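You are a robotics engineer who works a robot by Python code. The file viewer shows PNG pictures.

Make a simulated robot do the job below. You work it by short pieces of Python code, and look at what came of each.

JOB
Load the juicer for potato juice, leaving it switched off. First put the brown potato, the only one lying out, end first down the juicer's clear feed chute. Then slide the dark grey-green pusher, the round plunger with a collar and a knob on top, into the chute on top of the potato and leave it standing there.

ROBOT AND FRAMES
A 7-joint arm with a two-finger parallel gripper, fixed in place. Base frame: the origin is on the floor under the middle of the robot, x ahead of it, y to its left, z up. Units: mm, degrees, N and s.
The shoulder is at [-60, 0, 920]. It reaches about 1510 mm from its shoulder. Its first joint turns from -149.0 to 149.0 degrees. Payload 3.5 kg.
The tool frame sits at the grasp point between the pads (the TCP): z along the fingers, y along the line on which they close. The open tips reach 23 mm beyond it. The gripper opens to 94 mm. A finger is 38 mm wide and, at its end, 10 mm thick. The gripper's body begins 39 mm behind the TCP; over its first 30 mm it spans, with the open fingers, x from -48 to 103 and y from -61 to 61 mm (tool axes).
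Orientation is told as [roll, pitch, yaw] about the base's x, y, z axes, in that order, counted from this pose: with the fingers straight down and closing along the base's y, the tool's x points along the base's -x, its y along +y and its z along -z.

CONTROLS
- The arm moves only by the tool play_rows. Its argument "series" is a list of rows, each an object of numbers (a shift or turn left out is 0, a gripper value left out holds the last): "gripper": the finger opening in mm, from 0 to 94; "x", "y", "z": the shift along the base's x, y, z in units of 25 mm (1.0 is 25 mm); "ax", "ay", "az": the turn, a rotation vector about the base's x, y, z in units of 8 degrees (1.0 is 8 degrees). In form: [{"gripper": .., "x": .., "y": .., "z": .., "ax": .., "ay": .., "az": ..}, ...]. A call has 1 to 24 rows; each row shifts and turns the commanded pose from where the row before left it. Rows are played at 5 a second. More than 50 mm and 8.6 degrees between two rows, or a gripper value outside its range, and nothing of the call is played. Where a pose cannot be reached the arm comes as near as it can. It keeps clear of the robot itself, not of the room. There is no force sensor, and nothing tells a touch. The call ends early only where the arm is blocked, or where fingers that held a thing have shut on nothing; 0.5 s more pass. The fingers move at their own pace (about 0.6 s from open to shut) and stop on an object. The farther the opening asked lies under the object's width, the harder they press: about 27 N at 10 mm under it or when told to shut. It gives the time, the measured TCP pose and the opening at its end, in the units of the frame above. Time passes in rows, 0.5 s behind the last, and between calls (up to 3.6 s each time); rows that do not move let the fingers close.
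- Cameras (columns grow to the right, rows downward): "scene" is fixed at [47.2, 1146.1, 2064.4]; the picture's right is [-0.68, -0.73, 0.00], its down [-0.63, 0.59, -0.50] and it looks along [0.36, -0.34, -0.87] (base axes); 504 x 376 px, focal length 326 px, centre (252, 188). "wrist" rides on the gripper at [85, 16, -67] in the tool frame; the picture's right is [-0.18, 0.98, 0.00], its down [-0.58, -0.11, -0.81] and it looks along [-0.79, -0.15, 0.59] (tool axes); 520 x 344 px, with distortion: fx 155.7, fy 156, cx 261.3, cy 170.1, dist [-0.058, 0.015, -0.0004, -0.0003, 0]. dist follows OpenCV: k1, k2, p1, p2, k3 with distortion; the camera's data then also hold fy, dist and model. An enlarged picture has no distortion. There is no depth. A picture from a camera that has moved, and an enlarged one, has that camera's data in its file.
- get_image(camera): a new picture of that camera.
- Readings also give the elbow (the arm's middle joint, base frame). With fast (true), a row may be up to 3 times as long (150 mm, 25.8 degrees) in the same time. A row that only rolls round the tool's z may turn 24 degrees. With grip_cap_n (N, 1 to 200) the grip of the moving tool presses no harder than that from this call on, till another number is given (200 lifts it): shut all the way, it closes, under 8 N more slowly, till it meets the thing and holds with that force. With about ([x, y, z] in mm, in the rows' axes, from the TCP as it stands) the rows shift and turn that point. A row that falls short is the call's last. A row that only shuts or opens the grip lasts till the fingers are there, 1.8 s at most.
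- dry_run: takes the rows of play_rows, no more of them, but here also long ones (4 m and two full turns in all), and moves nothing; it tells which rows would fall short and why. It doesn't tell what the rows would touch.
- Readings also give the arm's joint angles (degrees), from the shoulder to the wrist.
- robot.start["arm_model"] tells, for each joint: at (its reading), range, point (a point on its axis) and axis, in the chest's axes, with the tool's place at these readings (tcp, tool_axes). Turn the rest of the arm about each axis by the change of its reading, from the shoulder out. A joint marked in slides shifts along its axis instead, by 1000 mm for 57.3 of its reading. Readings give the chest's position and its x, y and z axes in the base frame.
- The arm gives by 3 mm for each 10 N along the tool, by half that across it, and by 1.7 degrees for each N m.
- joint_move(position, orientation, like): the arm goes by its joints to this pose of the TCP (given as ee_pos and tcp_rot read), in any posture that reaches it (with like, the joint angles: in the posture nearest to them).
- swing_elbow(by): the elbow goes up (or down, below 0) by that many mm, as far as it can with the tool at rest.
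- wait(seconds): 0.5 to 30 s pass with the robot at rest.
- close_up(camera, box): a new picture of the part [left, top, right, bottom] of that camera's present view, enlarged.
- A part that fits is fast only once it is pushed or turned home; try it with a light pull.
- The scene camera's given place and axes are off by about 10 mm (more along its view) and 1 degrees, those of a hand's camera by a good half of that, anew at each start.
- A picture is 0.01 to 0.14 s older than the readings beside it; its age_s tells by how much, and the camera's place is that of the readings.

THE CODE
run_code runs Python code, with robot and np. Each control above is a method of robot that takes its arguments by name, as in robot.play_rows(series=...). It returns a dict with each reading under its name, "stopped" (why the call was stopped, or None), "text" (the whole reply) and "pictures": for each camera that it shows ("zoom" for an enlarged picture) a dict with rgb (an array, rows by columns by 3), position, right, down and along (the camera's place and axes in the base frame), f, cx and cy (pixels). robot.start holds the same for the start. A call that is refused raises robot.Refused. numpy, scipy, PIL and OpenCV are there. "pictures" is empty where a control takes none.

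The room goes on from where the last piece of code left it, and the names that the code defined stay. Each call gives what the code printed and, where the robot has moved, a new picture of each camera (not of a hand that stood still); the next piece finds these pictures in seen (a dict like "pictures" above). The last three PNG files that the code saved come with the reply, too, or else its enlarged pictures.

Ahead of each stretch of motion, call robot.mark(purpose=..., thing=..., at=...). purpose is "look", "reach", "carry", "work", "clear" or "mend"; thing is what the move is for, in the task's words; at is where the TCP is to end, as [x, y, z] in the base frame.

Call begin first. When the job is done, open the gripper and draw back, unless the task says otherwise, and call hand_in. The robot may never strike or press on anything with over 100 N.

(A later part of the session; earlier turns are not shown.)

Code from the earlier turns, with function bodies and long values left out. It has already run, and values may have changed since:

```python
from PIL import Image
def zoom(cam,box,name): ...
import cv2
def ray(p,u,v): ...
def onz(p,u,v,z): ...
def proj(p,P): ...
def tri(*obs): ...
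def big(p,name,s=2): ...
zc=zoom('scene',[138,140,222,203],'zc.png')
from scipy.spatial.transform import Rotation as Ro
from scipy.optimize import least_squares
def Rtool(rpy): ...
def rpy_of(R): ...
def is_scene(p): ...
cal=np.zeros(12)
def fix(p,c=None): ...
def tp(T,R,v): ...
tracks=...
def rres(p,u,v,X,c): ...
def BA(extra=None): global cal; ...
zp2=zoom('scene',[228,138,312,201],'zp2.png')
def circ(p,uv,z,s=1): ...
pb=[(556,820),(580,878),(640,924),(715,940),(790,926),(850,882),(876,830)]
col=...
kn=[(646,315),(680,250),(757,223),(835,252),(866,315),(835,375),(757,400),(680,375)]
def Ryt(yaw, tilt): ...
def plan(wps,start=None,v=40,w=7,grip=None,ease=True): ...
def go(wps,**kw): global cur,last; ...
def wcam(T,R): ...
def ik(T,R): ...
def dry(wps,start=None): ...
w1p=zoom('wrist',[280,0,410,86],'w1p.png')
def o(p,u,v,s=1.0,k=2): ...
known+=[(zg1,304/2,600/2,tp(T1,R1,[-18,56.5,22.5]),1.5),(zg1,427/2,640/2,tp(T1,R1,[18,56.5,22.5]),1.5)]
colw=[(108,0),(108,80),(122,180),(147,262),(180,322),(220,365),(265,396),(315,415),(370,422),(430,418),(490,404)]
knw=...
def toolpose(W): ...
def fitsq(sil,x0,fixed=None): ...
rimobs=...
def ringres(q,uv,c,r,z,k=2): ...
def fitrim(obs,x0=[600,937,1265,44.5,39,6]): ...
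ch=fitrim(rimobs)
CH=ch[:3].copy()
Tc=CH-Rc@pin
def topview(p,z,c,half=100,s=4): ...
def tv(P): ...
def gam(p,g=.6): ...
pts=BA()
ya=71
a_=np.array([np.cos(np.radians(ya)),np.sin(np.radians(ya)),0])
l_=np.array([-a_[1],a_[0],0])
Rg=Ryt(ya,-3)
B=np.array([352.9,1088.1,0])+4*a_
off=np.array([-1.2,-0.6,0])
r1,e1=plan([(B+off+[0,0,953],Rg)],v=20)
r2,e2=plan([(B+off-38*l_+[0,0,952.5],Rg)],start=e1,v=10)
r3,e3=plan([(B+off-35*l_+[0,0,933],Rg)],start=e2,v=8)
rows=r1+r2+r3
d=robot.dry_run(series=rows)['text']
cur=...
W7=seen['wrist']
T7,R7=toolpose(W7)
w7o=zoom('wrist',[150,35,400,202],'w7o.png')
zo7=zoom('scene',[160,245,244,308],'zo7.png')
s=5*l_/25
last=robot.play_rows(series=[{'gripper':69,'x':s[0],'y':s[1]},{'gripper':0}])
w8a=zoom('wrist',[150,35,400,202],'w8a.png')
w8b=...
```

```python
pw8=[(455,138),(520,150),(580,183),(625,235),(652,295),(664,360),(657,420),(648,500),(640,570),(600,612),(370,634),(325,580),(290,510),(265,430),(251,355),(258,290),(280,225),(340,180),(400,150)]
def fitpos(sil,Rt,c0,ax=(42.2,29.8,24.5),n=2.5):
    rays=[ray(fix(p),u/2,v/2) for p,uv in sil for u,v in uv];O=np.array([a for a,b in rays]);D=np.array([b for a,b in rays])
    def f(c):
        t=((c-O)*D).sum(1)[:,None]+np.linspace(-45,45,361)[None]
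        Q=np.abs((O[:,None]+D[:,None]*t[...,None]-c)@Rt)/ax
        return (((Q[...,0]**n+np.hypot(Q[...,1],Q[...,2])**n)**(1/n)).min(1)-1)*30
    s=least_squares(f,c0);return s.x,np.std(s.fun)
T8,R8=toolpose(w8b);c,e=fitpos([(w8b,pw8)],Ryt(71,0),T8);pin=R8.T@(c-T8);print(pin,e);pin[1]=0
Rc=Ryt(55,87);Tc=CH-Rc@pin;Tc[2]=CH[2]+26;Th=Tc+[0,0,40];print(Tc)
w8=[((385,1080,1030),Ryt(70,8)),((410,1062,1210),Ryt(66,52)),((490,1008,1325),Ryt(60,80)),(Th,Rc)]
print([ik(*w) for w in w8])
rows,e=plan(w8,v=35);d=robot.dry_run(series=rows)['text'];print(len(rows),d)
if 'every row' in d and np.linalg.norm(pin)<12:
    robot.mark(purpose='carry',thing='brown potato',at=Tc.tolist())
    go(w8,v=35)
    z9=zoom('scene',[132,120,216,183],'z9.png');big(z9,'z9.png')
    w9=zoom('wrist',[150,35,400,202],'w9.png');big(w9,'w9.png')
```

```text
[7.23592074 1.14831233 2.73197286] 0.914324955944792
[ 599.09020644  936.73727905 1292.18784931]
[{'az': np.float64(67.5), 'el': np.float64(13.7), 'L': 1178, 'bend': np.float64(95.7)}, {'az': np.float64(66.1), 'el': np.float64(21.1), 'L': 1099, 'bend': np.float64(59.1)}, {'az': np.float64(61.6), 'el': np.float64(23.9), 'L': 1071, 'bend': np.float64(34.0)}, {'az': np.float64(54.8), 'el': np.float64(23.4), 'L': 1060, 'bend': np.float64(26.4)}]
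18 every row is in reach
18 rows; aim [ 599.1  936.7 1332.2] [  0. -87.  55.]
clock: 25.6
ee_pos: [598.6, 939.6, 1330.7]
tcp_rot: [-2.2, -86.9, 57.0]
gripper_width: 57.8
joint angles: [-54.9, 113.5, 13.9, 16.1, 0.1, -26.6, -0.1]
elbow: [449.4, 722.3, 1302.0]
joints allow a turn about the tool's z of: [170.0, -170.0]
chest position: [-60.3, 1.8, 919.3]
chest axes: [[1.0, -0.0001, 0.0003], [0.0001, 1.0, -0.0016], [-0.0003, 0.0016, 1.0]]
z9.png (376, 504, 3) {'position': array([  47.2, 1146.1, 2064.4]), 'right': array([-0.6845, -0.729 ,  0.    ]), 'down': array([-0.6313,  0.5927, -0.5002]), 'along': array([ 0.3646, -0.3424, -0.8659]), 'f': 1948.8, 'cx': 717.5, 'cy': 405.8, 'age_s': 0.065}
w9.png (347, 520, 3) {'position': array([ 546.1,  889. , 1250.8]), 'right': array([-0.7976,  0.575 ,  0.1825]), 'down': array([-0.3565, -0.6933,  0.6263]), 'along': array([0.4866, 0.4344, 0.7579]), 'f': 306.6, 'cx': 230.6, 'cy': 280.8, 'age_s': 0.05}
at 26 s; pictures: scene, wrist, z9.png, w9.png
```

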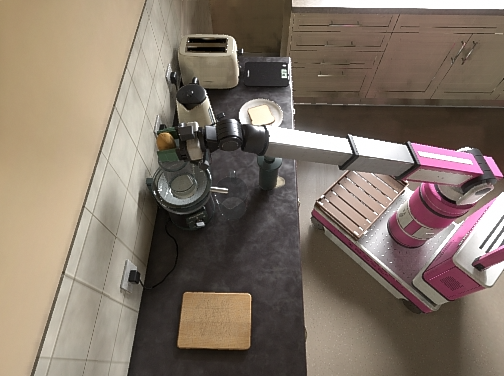

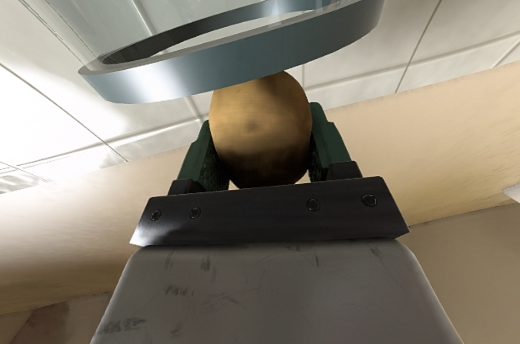

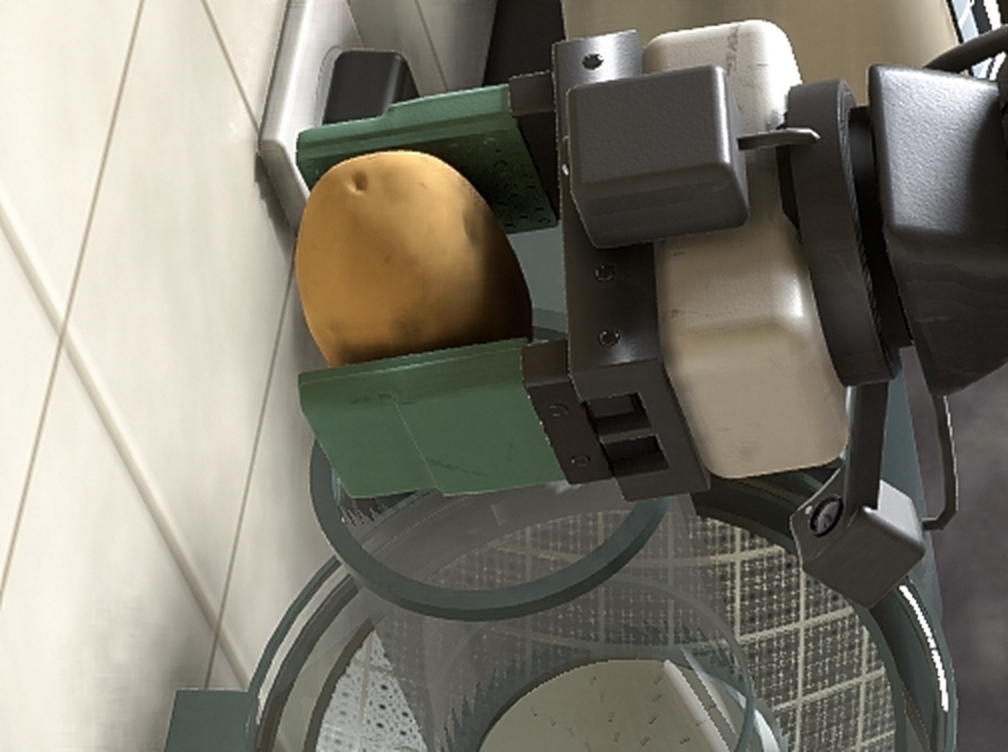

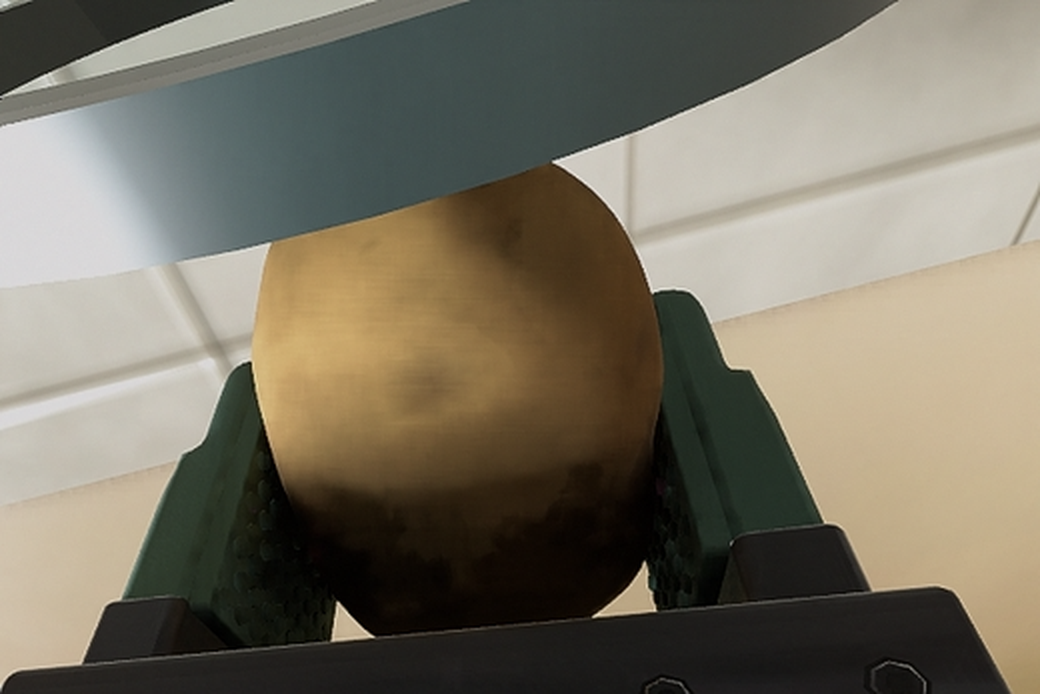

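```python
W9=seen['wrist'];T9,R9=toolpose(W9);print(T9,R9.round(3))
w9r=zoom('wrist',[70,0,400,150],'w9r.png')
def overlay(p,rings,name,s=2,g=1,pts3=()):
    im=np.array(Image.fromarray(gam(p,g)['rgb']).resize((p['rgb'].shape[1]*s,p['rgb'].shape[0]*s),Image.LANCZOS))
    th=np.linspace(0,2*np.pi,73)
    for (x,y,z,r),colr in rings:
        for u,v in (proj(fix(p),np.c_[x+r*np.cos(th),y+r*np.sin(th),np.full(len(th),z)])+.5)*s-.5:
            if abs(u)<5000 and abs(v)<5000:cv2.circle(im,(int(round(u)),int(round(v))),1,colr,-1)
    for P in pts3:
        u,v=(proj(fix(p),P)[0]+.5)*s-.5;cv2.drawMarker(im,(int(round(u)),int(round(v))),(255,255,0),0,9,1)
    Image.fromarray(im).save(name)
RIM=lambda c:[((c[0],c[1],c[2],c[3]),(255,0,0)),((c[0],c[1],c[2],c[4]),(0,255,0))]
overlay(w9r,RIM(ch),'w9r.png')
overlay(z9,RIM(ch),'z9.png',pts3=[tp(T9,R9,[x,y,23]) for x in(-19,19) for y in(38.9,-28.9)]+[fix(W9)['position']])
```

```text
[ 600.53325802  938.71311981 1332.3335277 ] [[-0.032 -0.818  0.575]
 [-0.047  0.576  0.816]
 [-0.998 -0.001 -0.057]]
w9r.png (347, 520, 3) {'position': array([ 546.1,  889. , 1250.8]), 'right': array([-0.7976,  0.575 ,  0.1825]), 'down': array([-0.3565, -0.6933,  0.6263]), 'along': array([0.4866, 0.4344, 0.7579]), 'f': 232.0, 'cx': 301.1, 'cy': 277.2, 'age_s': 0.05}
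at 26 s; pictures: w9r.png, z9.png
```

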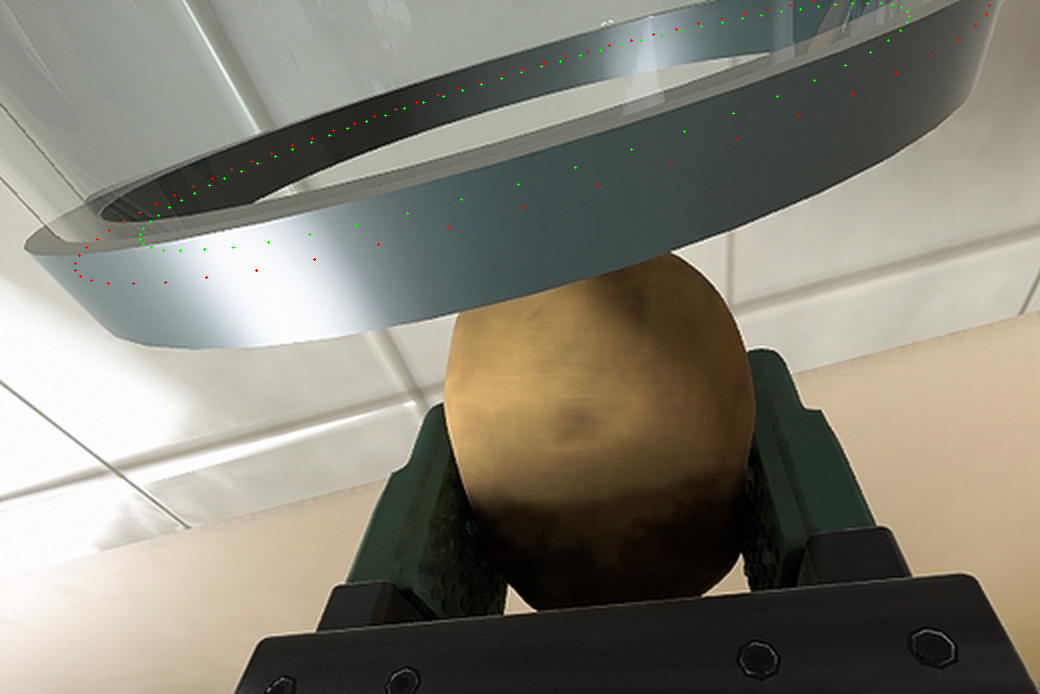

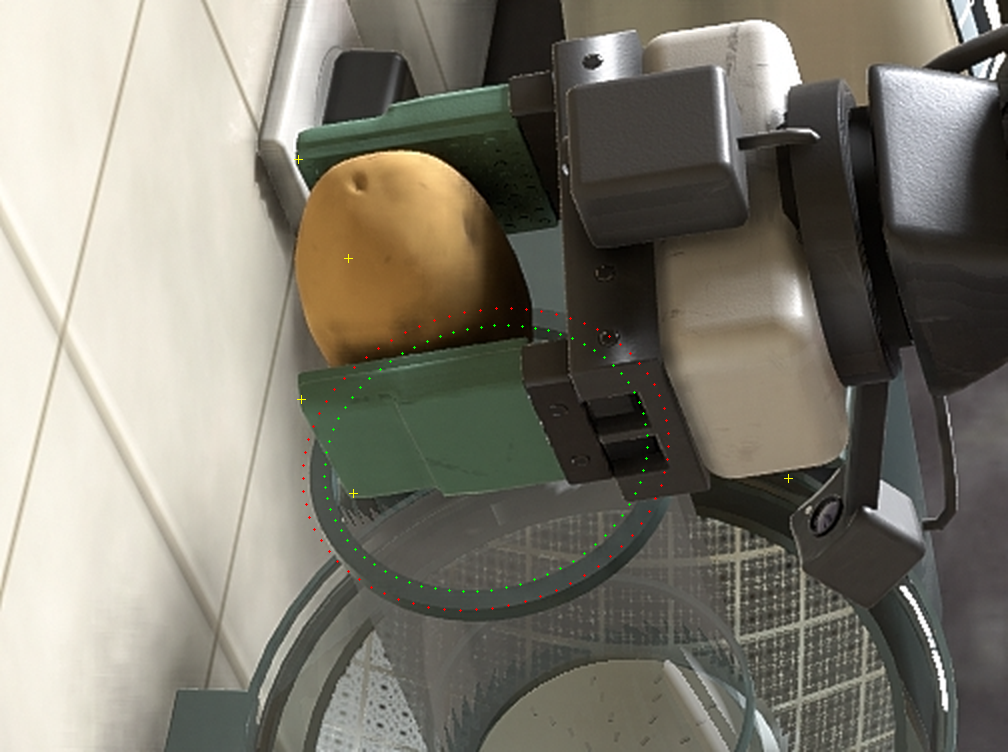

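```python
rimobs+=[(w9r,[(118,337),(150,346),(200,349),(290,343),(400,325),(460,313),(670,251),(760,218),(850,176),(920,137),(968,98)],0,0),
(w9r,[(24,247),(50,255),(120,252),(250,228),(400,192),(550,150),(700,104),(830,57),(920,19)],0,1),
(w9r,[(101,214),(140,185),(230,143),(370,94),(520,51),(660,13)],1,1),(w9r,[(255,202),(340,163),(450,126),(560,96),(680,68),(768,52)],1,0),
(w9r,[(130,221),(255,202),(450,157),(620,105),(768,52)],1,1)]
T9m=np.array([599.6,939.1,1331.5])
known+=[(z9,301/2,400/2,tp(T9m,R9,[-18.5,38.5,22.8]),1.2),(z9,350/2,497/2,tp(T9m,R9,[18.5,38.5,22.8]),1.2),(z9,298/2,160/2,tp(T9m,R9,[-18.5,-29,22.8]),1.2)]
def BA2():
    global cal,ch,pts
    names=list(tracks);X0=[pts[n] for n in names]
    def f(x):
        c=x[:12];k=x[12:18];r=[c/np.array([7,7,14,.7,.7,.7,4,4,6,.4,.4,.4]),x[18:21]/.8]
        for p,u,v,X,s in known:r.append(rres(p,u,v,X,c)/s)
        for i,n in enumerate(names):
            for p,u,v,s in tracks[n]:r.append(rres(p,u,v,x[21+3*i:24+3*i],c)/s)
        for p,uv,a,b in rimobs:
            q=fix(p,c)
            if p is w9r:q['position']=q['position']+x[18:21]
            r.append(ringres(q,uv,k[:2],k[3+a],k[2]-b*k[5])/(0.6 if p is w9r else 1.5))
        return np.concatenate(r)
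    s=least_squares(f,np.concatenate([cal,ch,np.zeros(3)]+X0),max_nfev=12)
    cal=s.x[:12].copy();ch=s.x[12:18].copy();sd=np.sqrt(np.diag(np.linalg.inv(s.jac.T@s.jac)))
    print(cal.round(2),'\n',ch.round(1),sd[12:18].round(1),s.x[18:21].round(1),np.sqrt(np.mean(s.fun**2)))
    pts={n:s.x[21+3*i:24+3*i] for i,n in enumerate(names)}
    print([rres(p,u,v,X,cal).round(1) for p,u,v,X,_ in known]);print(pts['seam1'],pts['corner'])
BA2()
overlay(w9r,RIM(ch),'w9r.png')
overlay(z9,RIM(ch),'z9.png',pts3=[tp(T9m,R9,[x,y,23]) for x in(-19,19) for y in(38.9,-28.9)]+[fix(W9)['position'],W9['position']])
```

```text
[ 2.35  0.44  6.49 -0.95  0.2   0.38 -0.37  6.19  5.4  -0.41 -0.32  0.02] 
 [ 598.   937.1 1267.4   44.5   39.1    5.5] [0.7 0.6 0.6 0.4 0.3 0.1] [-0.3  0.5 -0.9] 0.393718554693168
[array([-1.5,  0.4]), array([ 2.8, -0.4]), array([-1. ,  0.1]), array([-0.1, -0.5]), array([ 1.9, -0.9]), array([ 1.6, -0.2]), array([-1. , -0.2]), array([-0.7,  0.1]), array([-0.2,  0.5]), array([ 1.6, -0.4]), array([ 0.4, -0.5]), array([0.1, 0.7]), array([ 0.2, -0.7])]
[ 177.91091094 1027.34490749  925.99813941] [935.21362016  26.20469492 906.9912422 ]
at 26 s; pictures: w9r.png, z9.png
```

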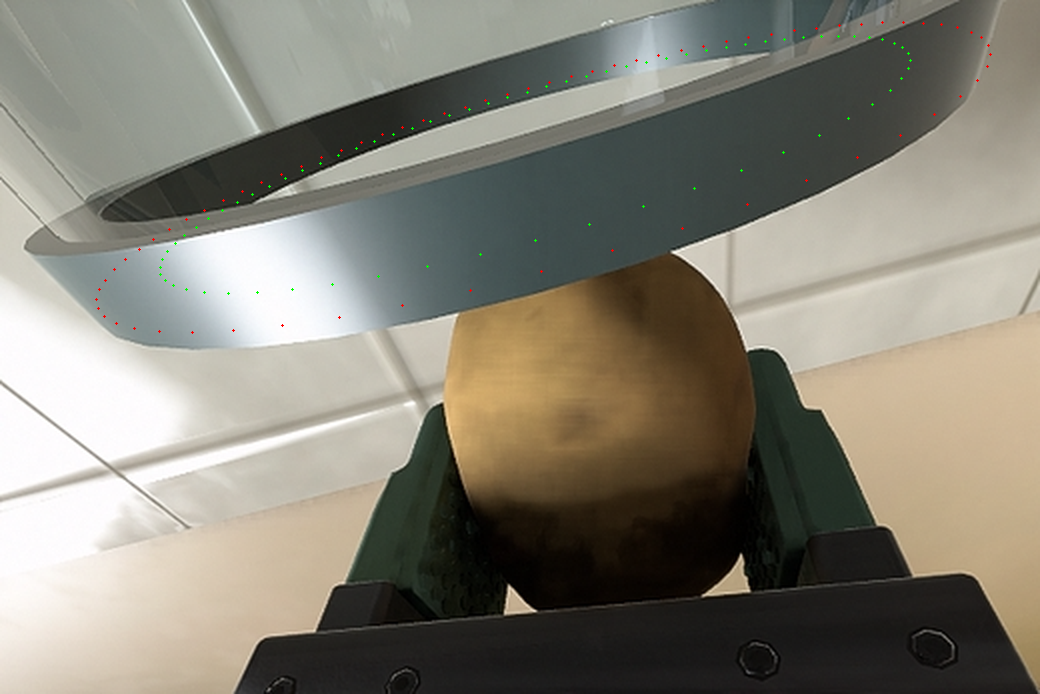

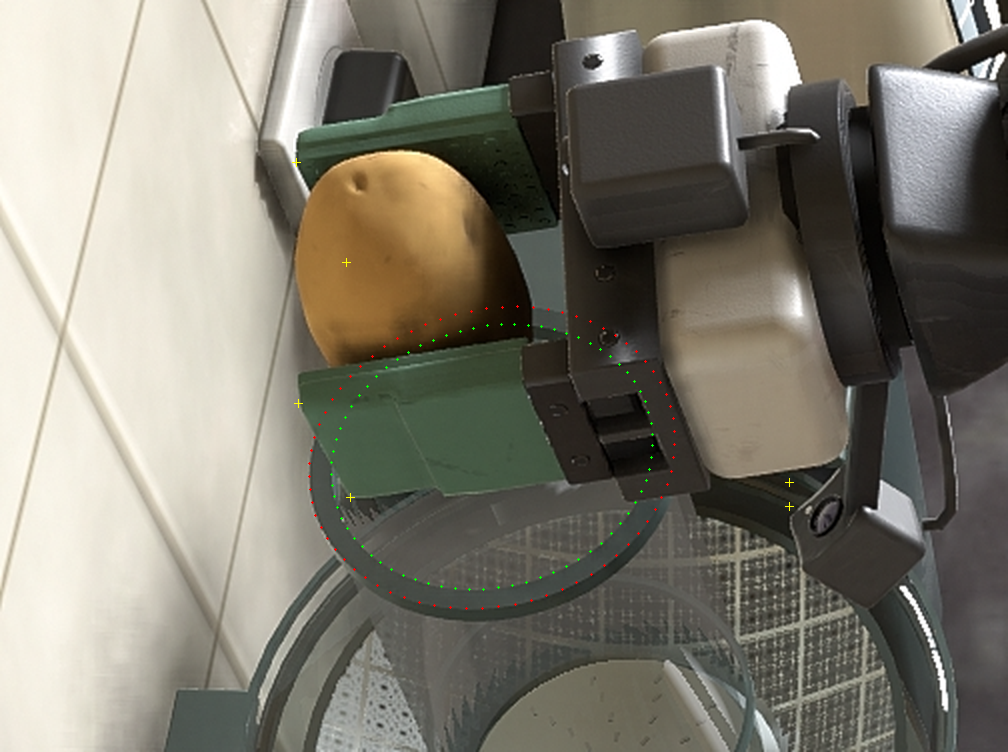

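```python
Tf=cur[0]+[-2.3,-3,-37.5]
robot.mark(purpose='carry',thing='brown potato',at=Tf.tolist())
go([(cur[0]+[-2.3,-3,-12],Rc),(Tf,Rc)],v=10)
z10=zoom('scene',[132,120,216,183],'z10.png');big(z10,'z10.png')
w10=zoom('wrist',[110,30,430,240],'w10.png');overlay(w10,RIM(ch),'w10.png',g=.7)
```

```text
5 rows; aim [ 596.8  933.7 1294.7] [  0. -87.  55.]
clock: 27.0
ee_pos: [598.1, 936.4, 1293.2]
tcp_rot: [-2.2, -86.8, 57.0]
gripper_width: 57.8
joint angles: [-54.8, 111.7, 13.4, 15.5, 0.2, -24.7, -0.2]
elbow: [448.3, 717.8, 1267.5]
joints allow a turn about the tool's z of: [170.0, -170.0]
chest position: [-60.3, 1.8, 919.3]
chest axes: [[1.0, 0.0, 0.0003], [0.0, 1.0, -0.0016], [-0.0003, 0.0016, 1.0]]
z10.png (376, 504, 3) {'position': array([  47.2, 1146.1, 2064.4]), 'right': array([-0.6845, -0.729 ,  0.    ]), 'down': array([-0.6313,  0.5927, -0.5002]), 'along': array([ 0.3646, -0.3424, -0.8659]), 'f': 1948.8, 'cx': 717.5, 'cy': 405.8, 'age_s': 0.086}
w10.png (347, 520, 3) {'position': array([ 543.9,  885.8, 1213. ]), 'right': array([-0.7985,  0.5742,  0.1807]), 'down': array([-0.3573, -0.6937,  0.6254]), 'along': array([0.4844, 0.4348, 0.7591]), 'f': 239.2, 'cx': 245.5, 'cy': 230.0, 'age_s': 0.039}
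at 27 s; pictures: scene, wrist, z10.png, w10.png
```

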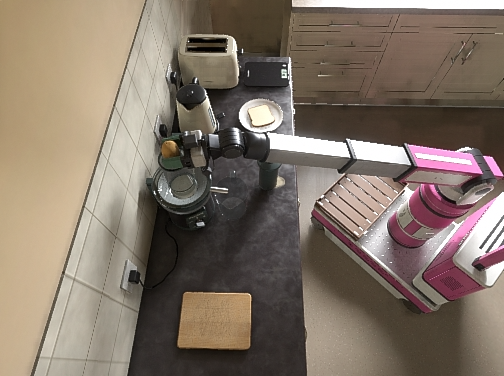

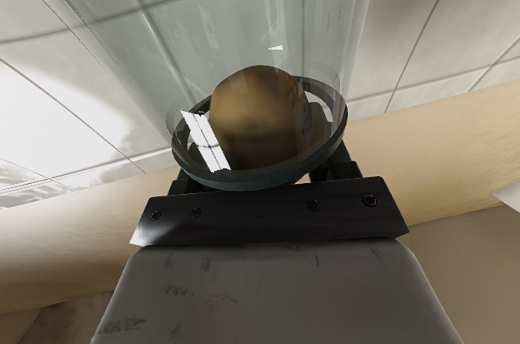

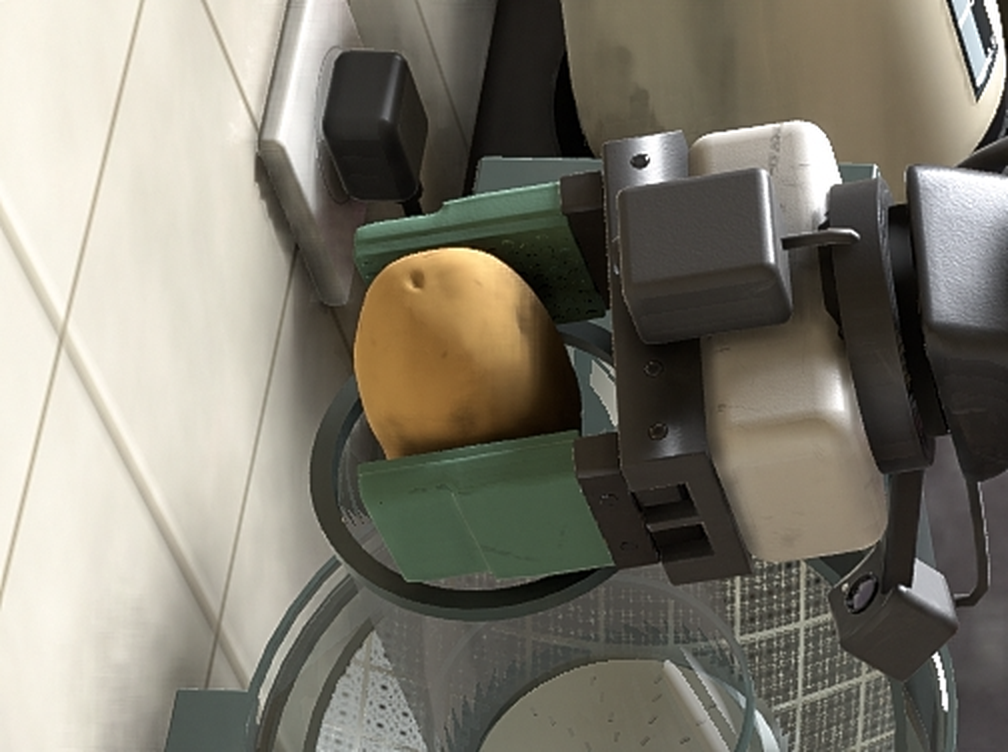

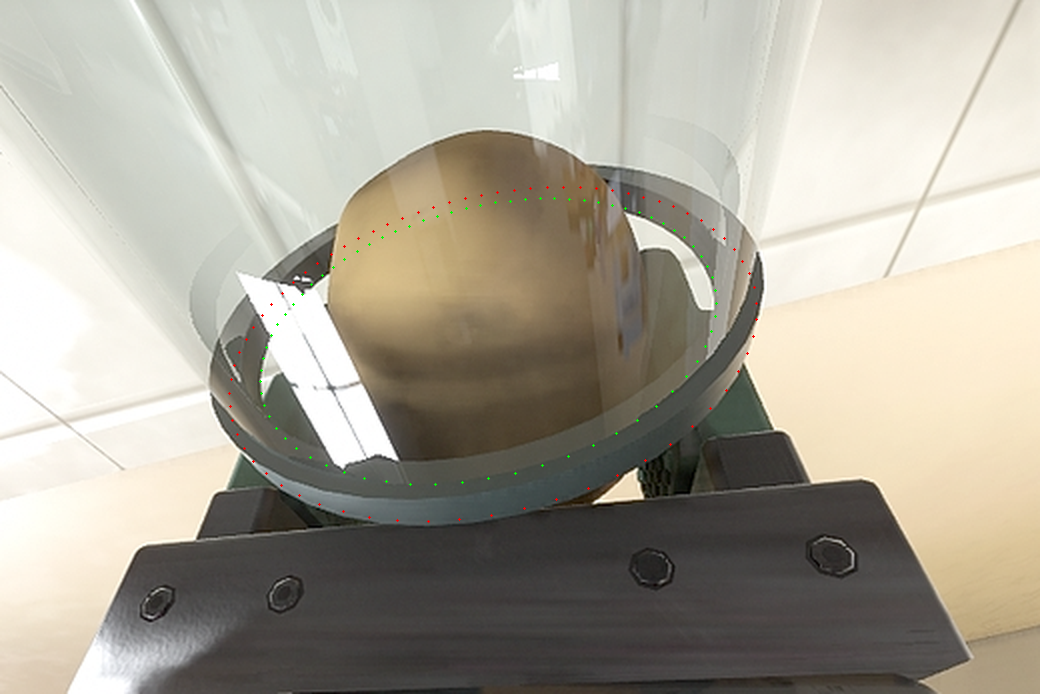

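```python
robot.mark(purpose='clear',thing='brown potato',at=cur[0].tolist())
last=robot.play_rows(series=[{'gripper':76}]);print(last['gripper_width'],last['ee_pos'])
z11=zoom('scene',[138,140,222,203],'z11.png');big(z11,'z11.png')
w11=zoom('wrist',[110,30,430,240],'w11.png');overlay(w11,RIM(ch),'w11.png',g=.7)
for z in (1070,1075,1080):print('col',circ(zp2,col,z,3).round(1),circ(w1p,colw,z,2).round(1))
for z in (1100,1105,1110):print('kn',circ(zp2,kn,z,3).round(1),circ(w1p,knw,z,2).round(1))
print(circ(zp2,pb,909,3).round(1))
for z in (1078,1082,1086):print(circ(zp2,[(652,380),(668,425),(705,453),(750,463),(795,453),(832,425),(849,385)],z,3).round(1))
```

```text
76.0 [597.7, 936.2, 1292.8]
z11.png (376, 504, 3) {'position': array([  47.2, 1146.1, 2064.4]), 'right': array([-0.6845, -0.729 ,  0.    ]), 'down': array([-0.6313,  0.5927, -0.5002]), 'along': array([ 0.3646, -0.3424, -0.8659]), 'f': 1948.8, 'cx': 681.7, 'cy': 286.5, 'age_s': 0.089}
w11.png (347, 520, 3) {'position': array([ 543.5,  885.5, 1212.7]), 'right': array([-0.7986,  0.5744,  0.1797]), 'down': array([-0.3577, -0.6931,  0.6259]), 'along': array([0.484 , 0.4355, 0.759 ]), 'f': 239.2, 'cx': 245.5, 'cy': 230.0, 'age_s': 0.041}
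col [ 486.4  636.1 1070.    45.7    0.4] [ 481.9  644.1 1070.    49.7    0.1]
col [ 484.2  638.6 1075.    45.4    0.4] [ 481.1  641.  1075.    48.2    0.1]
col [ 482.   641.2 1080.    45.2    0.4] [ 480.4  637.8 1080.    46.7    0.1]
kn [ 485.2  637.1 1100.    21.5    0.3] [ 483.7  643.4 1100.    23.2    0.3]
kn [ 482.9  639.8 1105.    21.4    0.3] [ 482.7  639.5 1105.    22.3    0.3]
kn [ 480.7  642.4 1110.    21.3    0.3] [ 481.7  635.7 1110.    21.5    0.3]
[484.5 638.1 909.   37.    0.2]
[ 484.4  638.4 1078.    19.8    0.2]
[ 482.6  640.5 1082.    19.7    0.2]
[ 480.8  642.5 1086.    19.7    0.2]
at 28 s; pictures: scene, wrist, z11.png, w11.png
```

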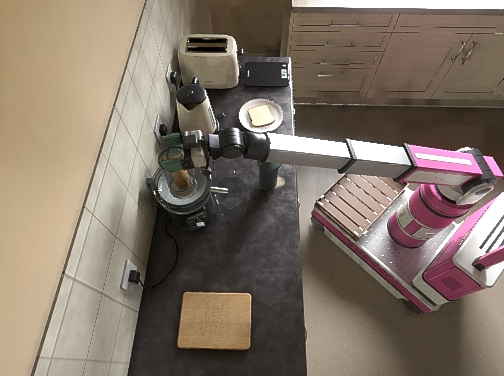

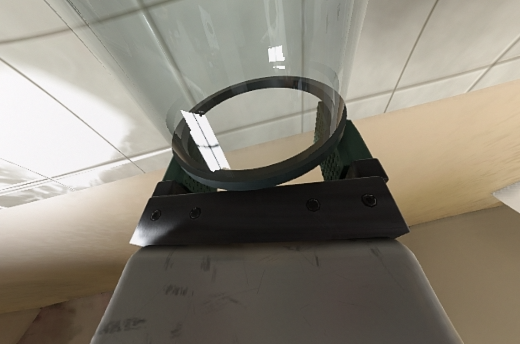

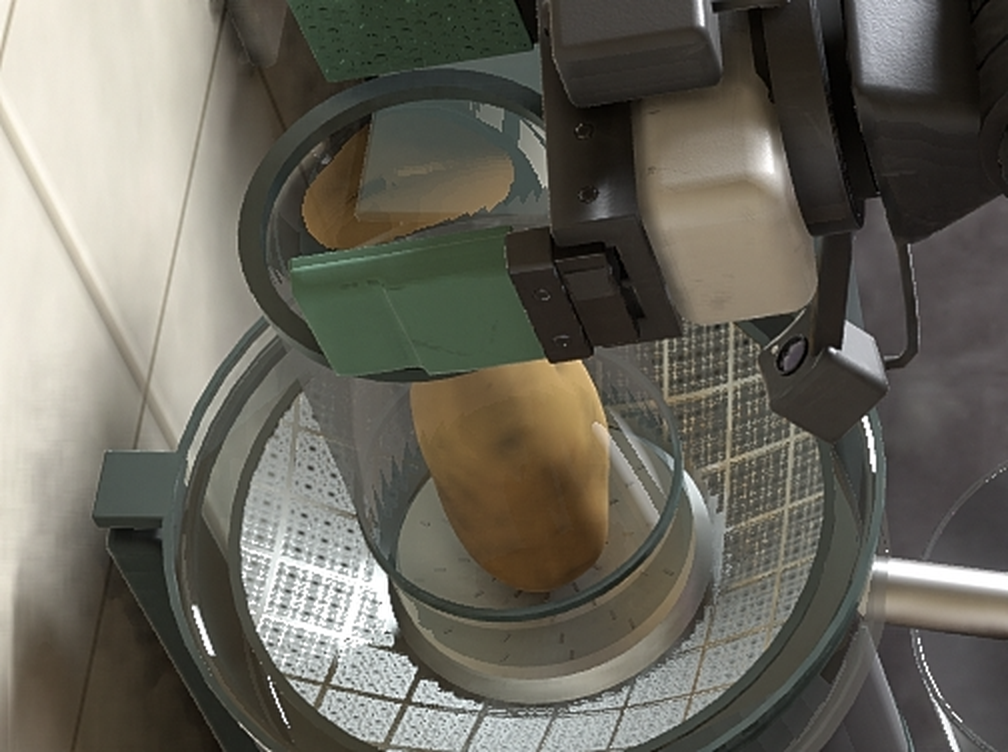

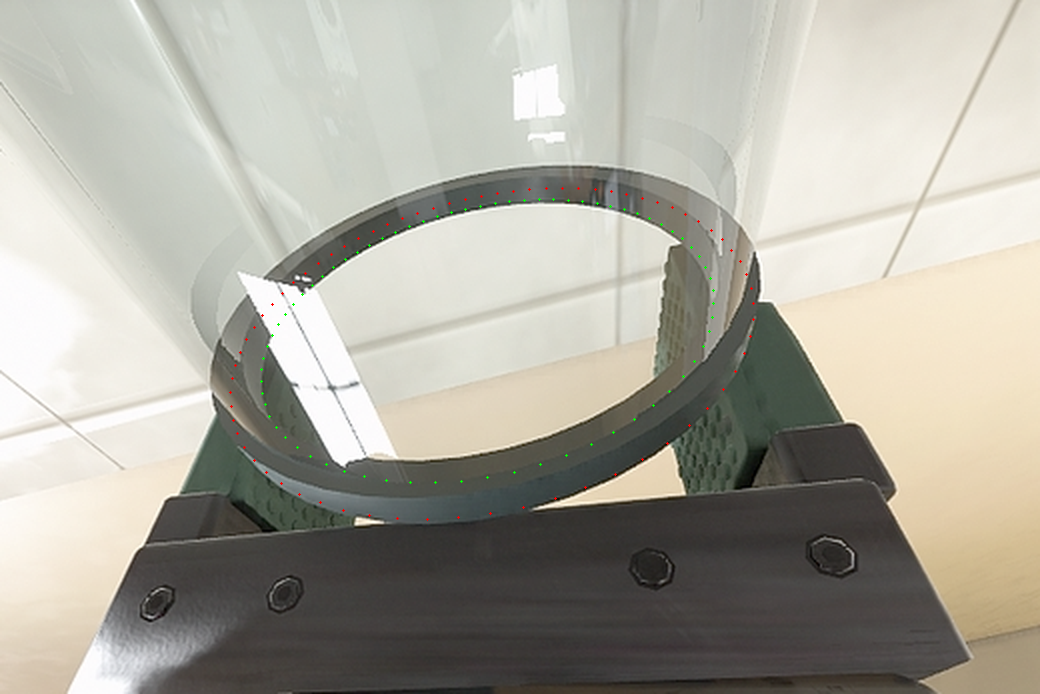

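```python
PU=np.array([483,639.5,0]);Rp=Ryt(50,80);a_=np.array([np.cos(np.radians(50)),np.sin(np.radians(50)),0])
Tp=PU-3*a_
w12=[((555,868,1305),Ryt(54,85)),((500,690,1270),Ryt(51,81)),(Tp+[0,0,1215],Rp),(Tp+[0,0,1148],Rp)]
rows,e=plan(w12,grip=70,v=38)
T=cur[0].copy();R=cur[1].copy()
for r in rows:
    T=T+25*np.array([r['x'],r['y'],r['z']]);R=Ro.from_rotvec(np.radians(8*np.array([r['ax'],r['ay'],r['az']]))).as_matrix()@R
    c=tp(T,R,[92,17,-78]);print(T.round(),'cam',c.round(),'clear',(np.hypot(max(0,np.linalg.norm(c[:2]-PU[:2])-46),max(0,c[2]-1112))-22).round())
d=robot.dry_run(series=rows)['text'];print(d)
if 'every row' in d:
    robot.mark(purpose='reach',thing='pusher',at=(Tp+[0,0,1106]).tolist())
    go(w12,grip=70,v=38)
    z12=zoom('scene',[228,125,312,188],'z12.png');big(z12,'z12.png')
    w12z=zoom('wrist',[90,0,420,200],'w12.png');big(gam(w12z,.7),'w12.png')
    z12c=zoom('scene',[138,140,222,203],'z12c.png');big(z12c,'z12c.png')
```

```text
[ 587.  921. 1298.] cam [ 525.  863. 1211.] clear 184.0
[ 569.  894. 1303.] cam [ 506.  836. 1217.] clear 162.0
[ 552.  860. 1305.] cam [ 487.  801. 1220.] clear 136.0
[ 538.  822. 1302.] cam [ 472.  763. 1219.] clear 110.0
[ 526.  783. 1296.] cam [ 459.  723. 1214.] clear 88.0
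[ 516.  744. 1288.] cam [ 447.  683. 1207.] clear 73.0
[ 506.  707. 1277.] cam [ 436.  647. 1197.] clear 63.0
[ 495.  675. 1262.] cam [ 423.  614. 1183.] clear 52.0
[ 483.  643. 1232.] cam [ 411.  583. 1155.] clear 41.0
[ 481.  637. 1198.] cam [ 408.  577. 1121.] clear 30.0
[ 481.  637. 1166.] cam [ 408.  577. 1089.] clear 29.0
[ 481.  637. 1148.] cam [ 408.  577. 1071.] clear 29.0
every row is in reach
12 rows; aim [ 481.1  637.2 1148. ] [  0. -80.  50.]
clock: 30.4
ee_pos: [478.2, 637.5, 1150.3]
tcp_rot: [0.6, -80.3, 49.4]
gripper_width: 69.9
joint angles: [-49.7, 111.4, 4.0, 6.0, 0.7, -31.2, -0.4]
elbow: [308.4, 437.6, 1145.2]
joints allow a turn about the tool's z of: [170.0, -170.0]
chest position: [-59.4, -0.4, 919.0]
chest axes: [[1.0, 0.0, 0.0004], [0.0, 1.0, -0.0011], [-0.0004, 0.0011, 1.0]]
z12.png (376, 504, 3) {'position': array([  47.2, 1146.1, 2064.4]), 'right': array([-0.6845, -0.729 ,  0.    ]), 'down': array([-0.6313,  0.5927, -0.5002]), 'along': array([ 0.3646, -0.3424, -0.8659]), 'f': 1948.8, 'cx': 144.6, 'cy': 376.0, 'age_s': 0.099}
w12.png (347, 520, 3) {'position': array([ 414.1,  586.4, 1078.4]), 'right': array([-0.7327,  0.6556,  0.1825]), 'down': array([-0.3622, -0.6027,  0.711 ]), 'along': array([0.5762, 0.4549, 0.679 ]), 'f': 232.5, 'cx': 269.9, 'cy': 277.8, 'age_s': 0.051}
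z12c.png (376, 504, 3) {'position': array([  47.2, 1146.1, 2064.4]), 'right': array([-0.6845, -0.729 ,  0.    ]), 'down': array([-0.6313,  0.5927, -0.5002]), 'along': array([ 0.3646, -0.3424, -0.8659]), 'f': 1948.8, 'cx': 681.7, 'cy': 286.5, 'age_s': 0.099}
at 30 s; pictures: scene, wrist, z12.png, w12.png, z12c.png
```

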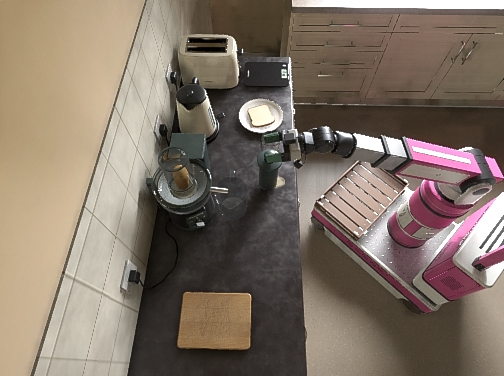

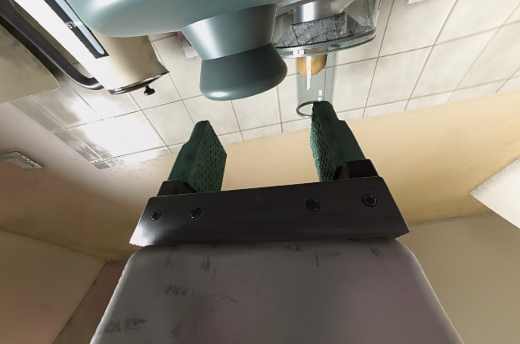

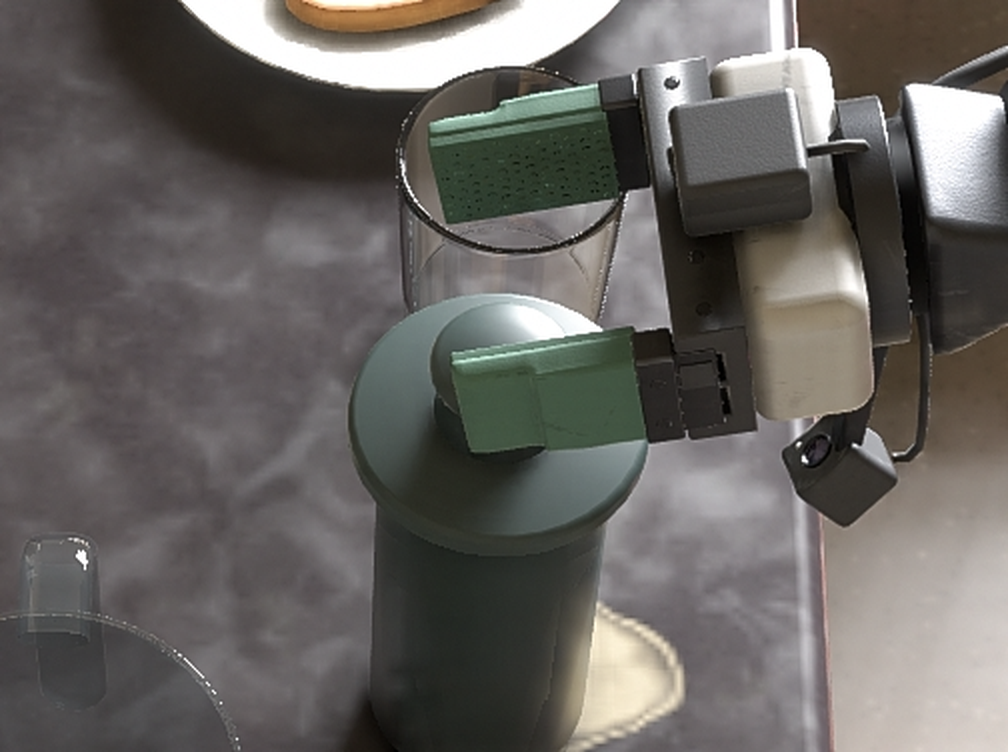

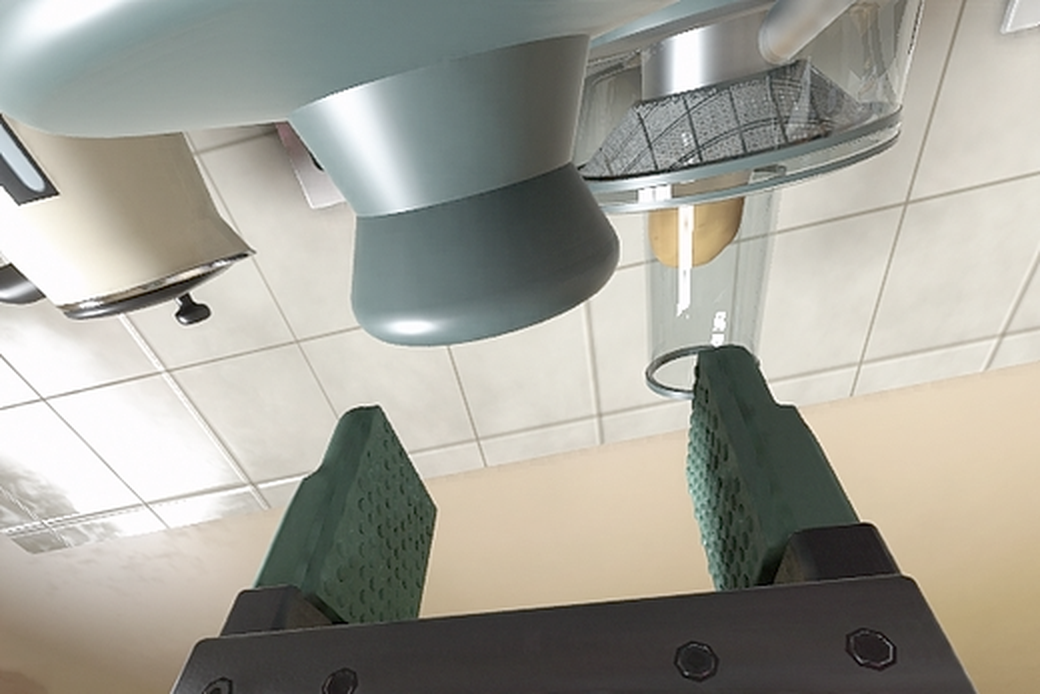

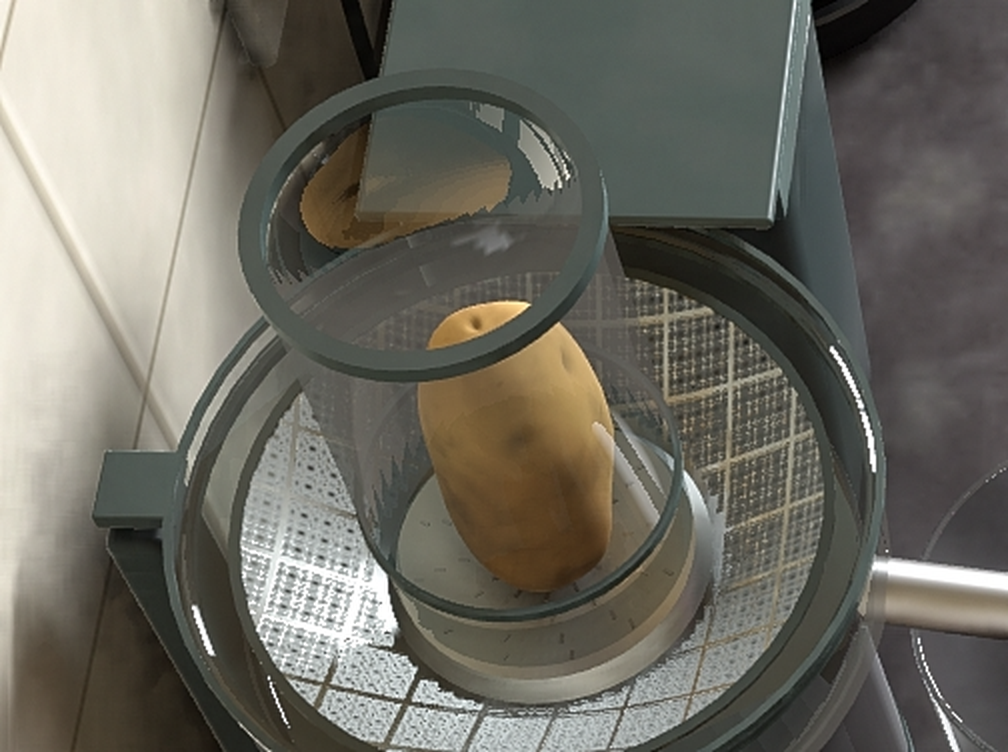

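```python
W12=seen['wrist'];T12,R12=toolpose(W12);print(T12,toolpose(w12z)[0])
def prof(p,uv,c,k=2):
    out=[]
    for u,v in uv:
        o_,d=ray(fix(p),(u+.5)/k-.5,(v+.5)/k-.5);t=((c[:2]-o_[:2])@d[:2])/(d[:2]@d[:2]);X=o_+t*d
        e=X[:2]-c[:2];out.append([np.sign(d[0]*e[1]-d[1]*e[0])*np.linalg.norm(e),X[2]])
    return np.round(out,1).tolist()
L=[(293,110),(356,217),(351,300),(362,328)];Rr=[(589,36),(573,163),(619,240),(612,277)]
for c in(PU,PU+[1,-1,0],PU+[2,0,0]):print(c,prof(w12z,L,c),prof(w12z,Rr,c))
print('collar',prof(w12z,[(0,105),(30,128),(100,137),(200,130)],PU))
w12p=zoom('wrist',[270,35,380,120],'w12p.png');overlay(w12p,RIM(ch),'w12p.png')
print('potato',prof(w12z,[(692,267),(672,265),(715,257)],ch))
print('disc centre',[onz(fix(zc),547/2,543/2,z).round(1) for z in(1090,1100,1110)])
```

```text
[ 478.39251532  638.1094251  1151.02711497] [ 478.39251532  638.1094251  1151.02711497]
[483.  639.5   0. ] [[-17.5, 1081.0], [-14.9, 1092.6], [-20.2, 1101.9], [-20.3, 1105.9]] [[20.7, 1081.5], [17.2, 1092.9], [22.8, 1102.8], [21.4, 1107.7]]
[484.  638.5   0. ] [[-16.2, 1081.0], [-13.6, 1092.7], [-18.8, 1102.0], [-19.0, 1106.1]] [[22.1, 1081.5], [18.6, 1092.9], [24.2, 1102.8], [22.8, 1107.6]]
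[485.  639.5   0. ] [[-16.6, 1080.9], [-14.0, 1092.7], [-19.3, 1102.2], [-19.4, 1106.4]] [[22.3, 1081.4], [18.7, 1093.0], [24.4, 1103.1], [23.0, 1108.0]]
collar [[-43.8, 1077.3], [-42.9, 1078.9], [-37.9, 1080.2], [-28.4, 1081.0]]
w12p.png (347, 520, 3) {'position': array([ 414.1,  586.4, 1078.4]), 'right': array([-0.7327,  0.6556,  0.1825]), 'down': array([-0.3622, -0.6027,  0.711 ]), 'along': array([0.5762, 0.4549, 0.679 ]), 'f': 587.2, 'cx': 7.0, 'cy': 536.3, 'age_s': 0.051}
potato [[-8.4, 1188.6], [-22.3, 1185.3], [6.8, 1184.4]]
disc centre [array([ 605.4,  933.1, 1090. ]), array([ 599.6,  935.3, 1100. ]), array([ 593.9,  937.5, 1110. ])]
at 30 s; pictures: w12p.png
```

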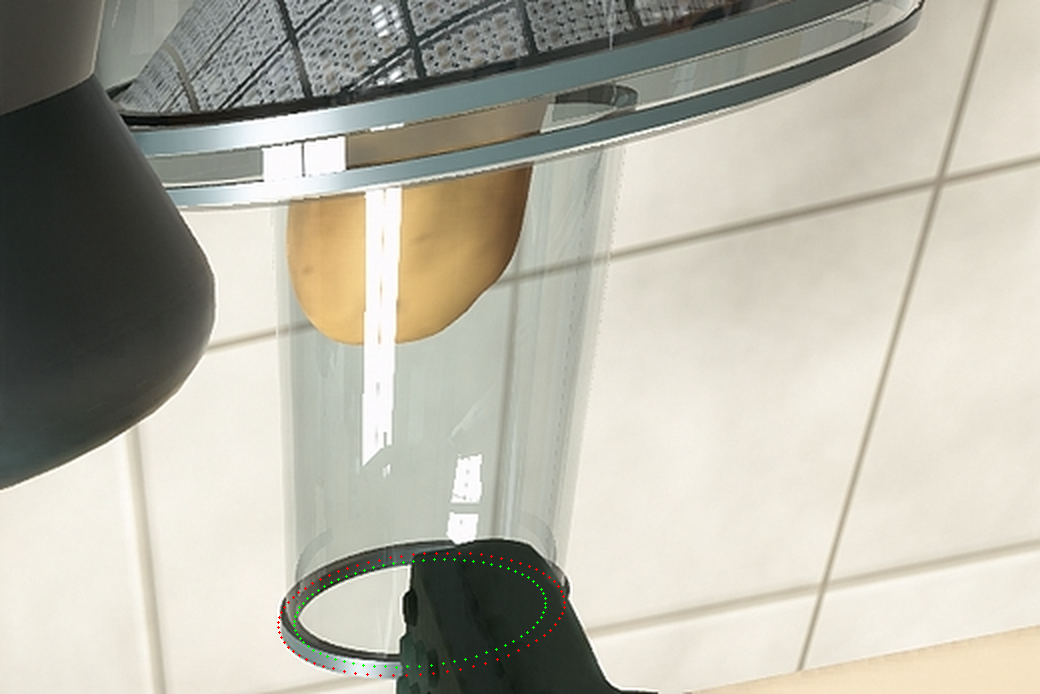

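```python
l_=np.array([-a_[1],a_[0],0])
Tk=cur[0]+1.5*a_-0.8*l_+[0,0,-43]
robot.mark(purpose='reach',thing='pusher',at=Tk.tolist())
go([(Tk,Rp)],v=14,grip=56)
w13a=zoom('wrist',[60,0,460,240],'w13a.png');big(gam(w13a,.7),'w13a.png')
z13a=zoom('scene',[228,138,312,201],'z13a.png')
last=robot.play_rows(series=[{'gripper':0}]);print(last['text'])
z13=zoom('scene',[228,138,312,201],'z13.png');big(z13,'z13.png')
w13=zoom('wrist',[60,0,460,240],'w13.png');big(gam(w13,.7),'w13.png')
big(gam(w13a,.7),'w13a.png')
```

```text
4 rows; aim [ 482.6  637.8 1105. ] [  0. -80.  50.]
clock: 31.5
ee_pos: [482.5, 639.9, 1105.4]
tcp_rot: [0.4, -80.1, 49.7]
gripper_width: 56.0
joint angles: [-49.5, 107.9, 3.7, 5.6, 1.1, -27.7, -0.9]
elbow: [313.6, 434.8, 1104.8]
joints allow a turn about the tool's z of: [170.0, -170.0]
chest position: [-59.4, -0.4, 919.0]
chest axes: [[1.0, 0.0, 0.0004], [0.0, 1.0, -0.0011], [-0.0004, 0.0011, 1.0]]
w13a.png (347, 520, 3) {'position': array([ 418.3,  587.5, 1033.8]), 'right': array([-0.7322,  0.656 ,  0.1833]), 'down': array([-0.3628, -0.6033,  0.7102]), 'along': array([0.5764, 0.4535, 0.6798]), 'f': 191.1, 'cx': 261.2, 'cy': 228.2, 'age_s': 0.039}
z13a.png (376, 504, 3) {'position': array([  47.2, 1146.1, 2064.4]), 'right': array([-0.6845, -0.729 ,  0.    ]), 'down': array([-0.6313,  0.5927, -0.5002]), 'along': array([ 0.3646, -0.3424, -0.8659]), 'f': 1948.8, 'cx': 144.6, 'cy': 298.4, 'age_s': 0.12}
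clock: 32.8
ee_pos: [481.2, 639.1, 1105.8]
tcp_rot: [-0.3, -80.2, 50.2]
gripper_width: 42.5
joint angles: [-49.5, 107.9, 3.7, 5.6, 1.0, -27.8, -0.9]
elbow: [313.6, 434.8, 1104.8]
joints allow a turn about the tool's z of: [170.0, -170.0]
chest position: [-59.4, -0.5, 919.0]
chest axes: [[1.0, 0.0, 0.0005], [0.0, 1.0, -0.001], [-0.0005, 0.001, 1.0]]
z13.png (376, 504, 3) {'position': array([  47.2, 1146.1, 2064.4]), 'right': array([-0.6845, -0.729 ,  0.    ]), 'down': array([-0.6313,  0.5927, -0.5002]), 'along': array([ 0.3646, -0.3424, -0.8659]), 'f': 1948.8, 'cx': 144.6, 'cy': 298.4, 'age_s': 0.091}
w13.png (347, 520, 3) {'position': array([ 418.4,  586.9, 1034.4]), 'right': array([-0.7341,  0.6545,  0.1809]), 'down': array([-0.3606, -0.6014,  0.7129]), 'along': array([0.5753, 0.4582, 0.6776]), 'f': 191.1, 'cx': 261.2, 'cy': 228.2, 'age_s': 0.044}
at 33 s; pictures: scene, wrist, z13.png, w13.png, w13a.png
```

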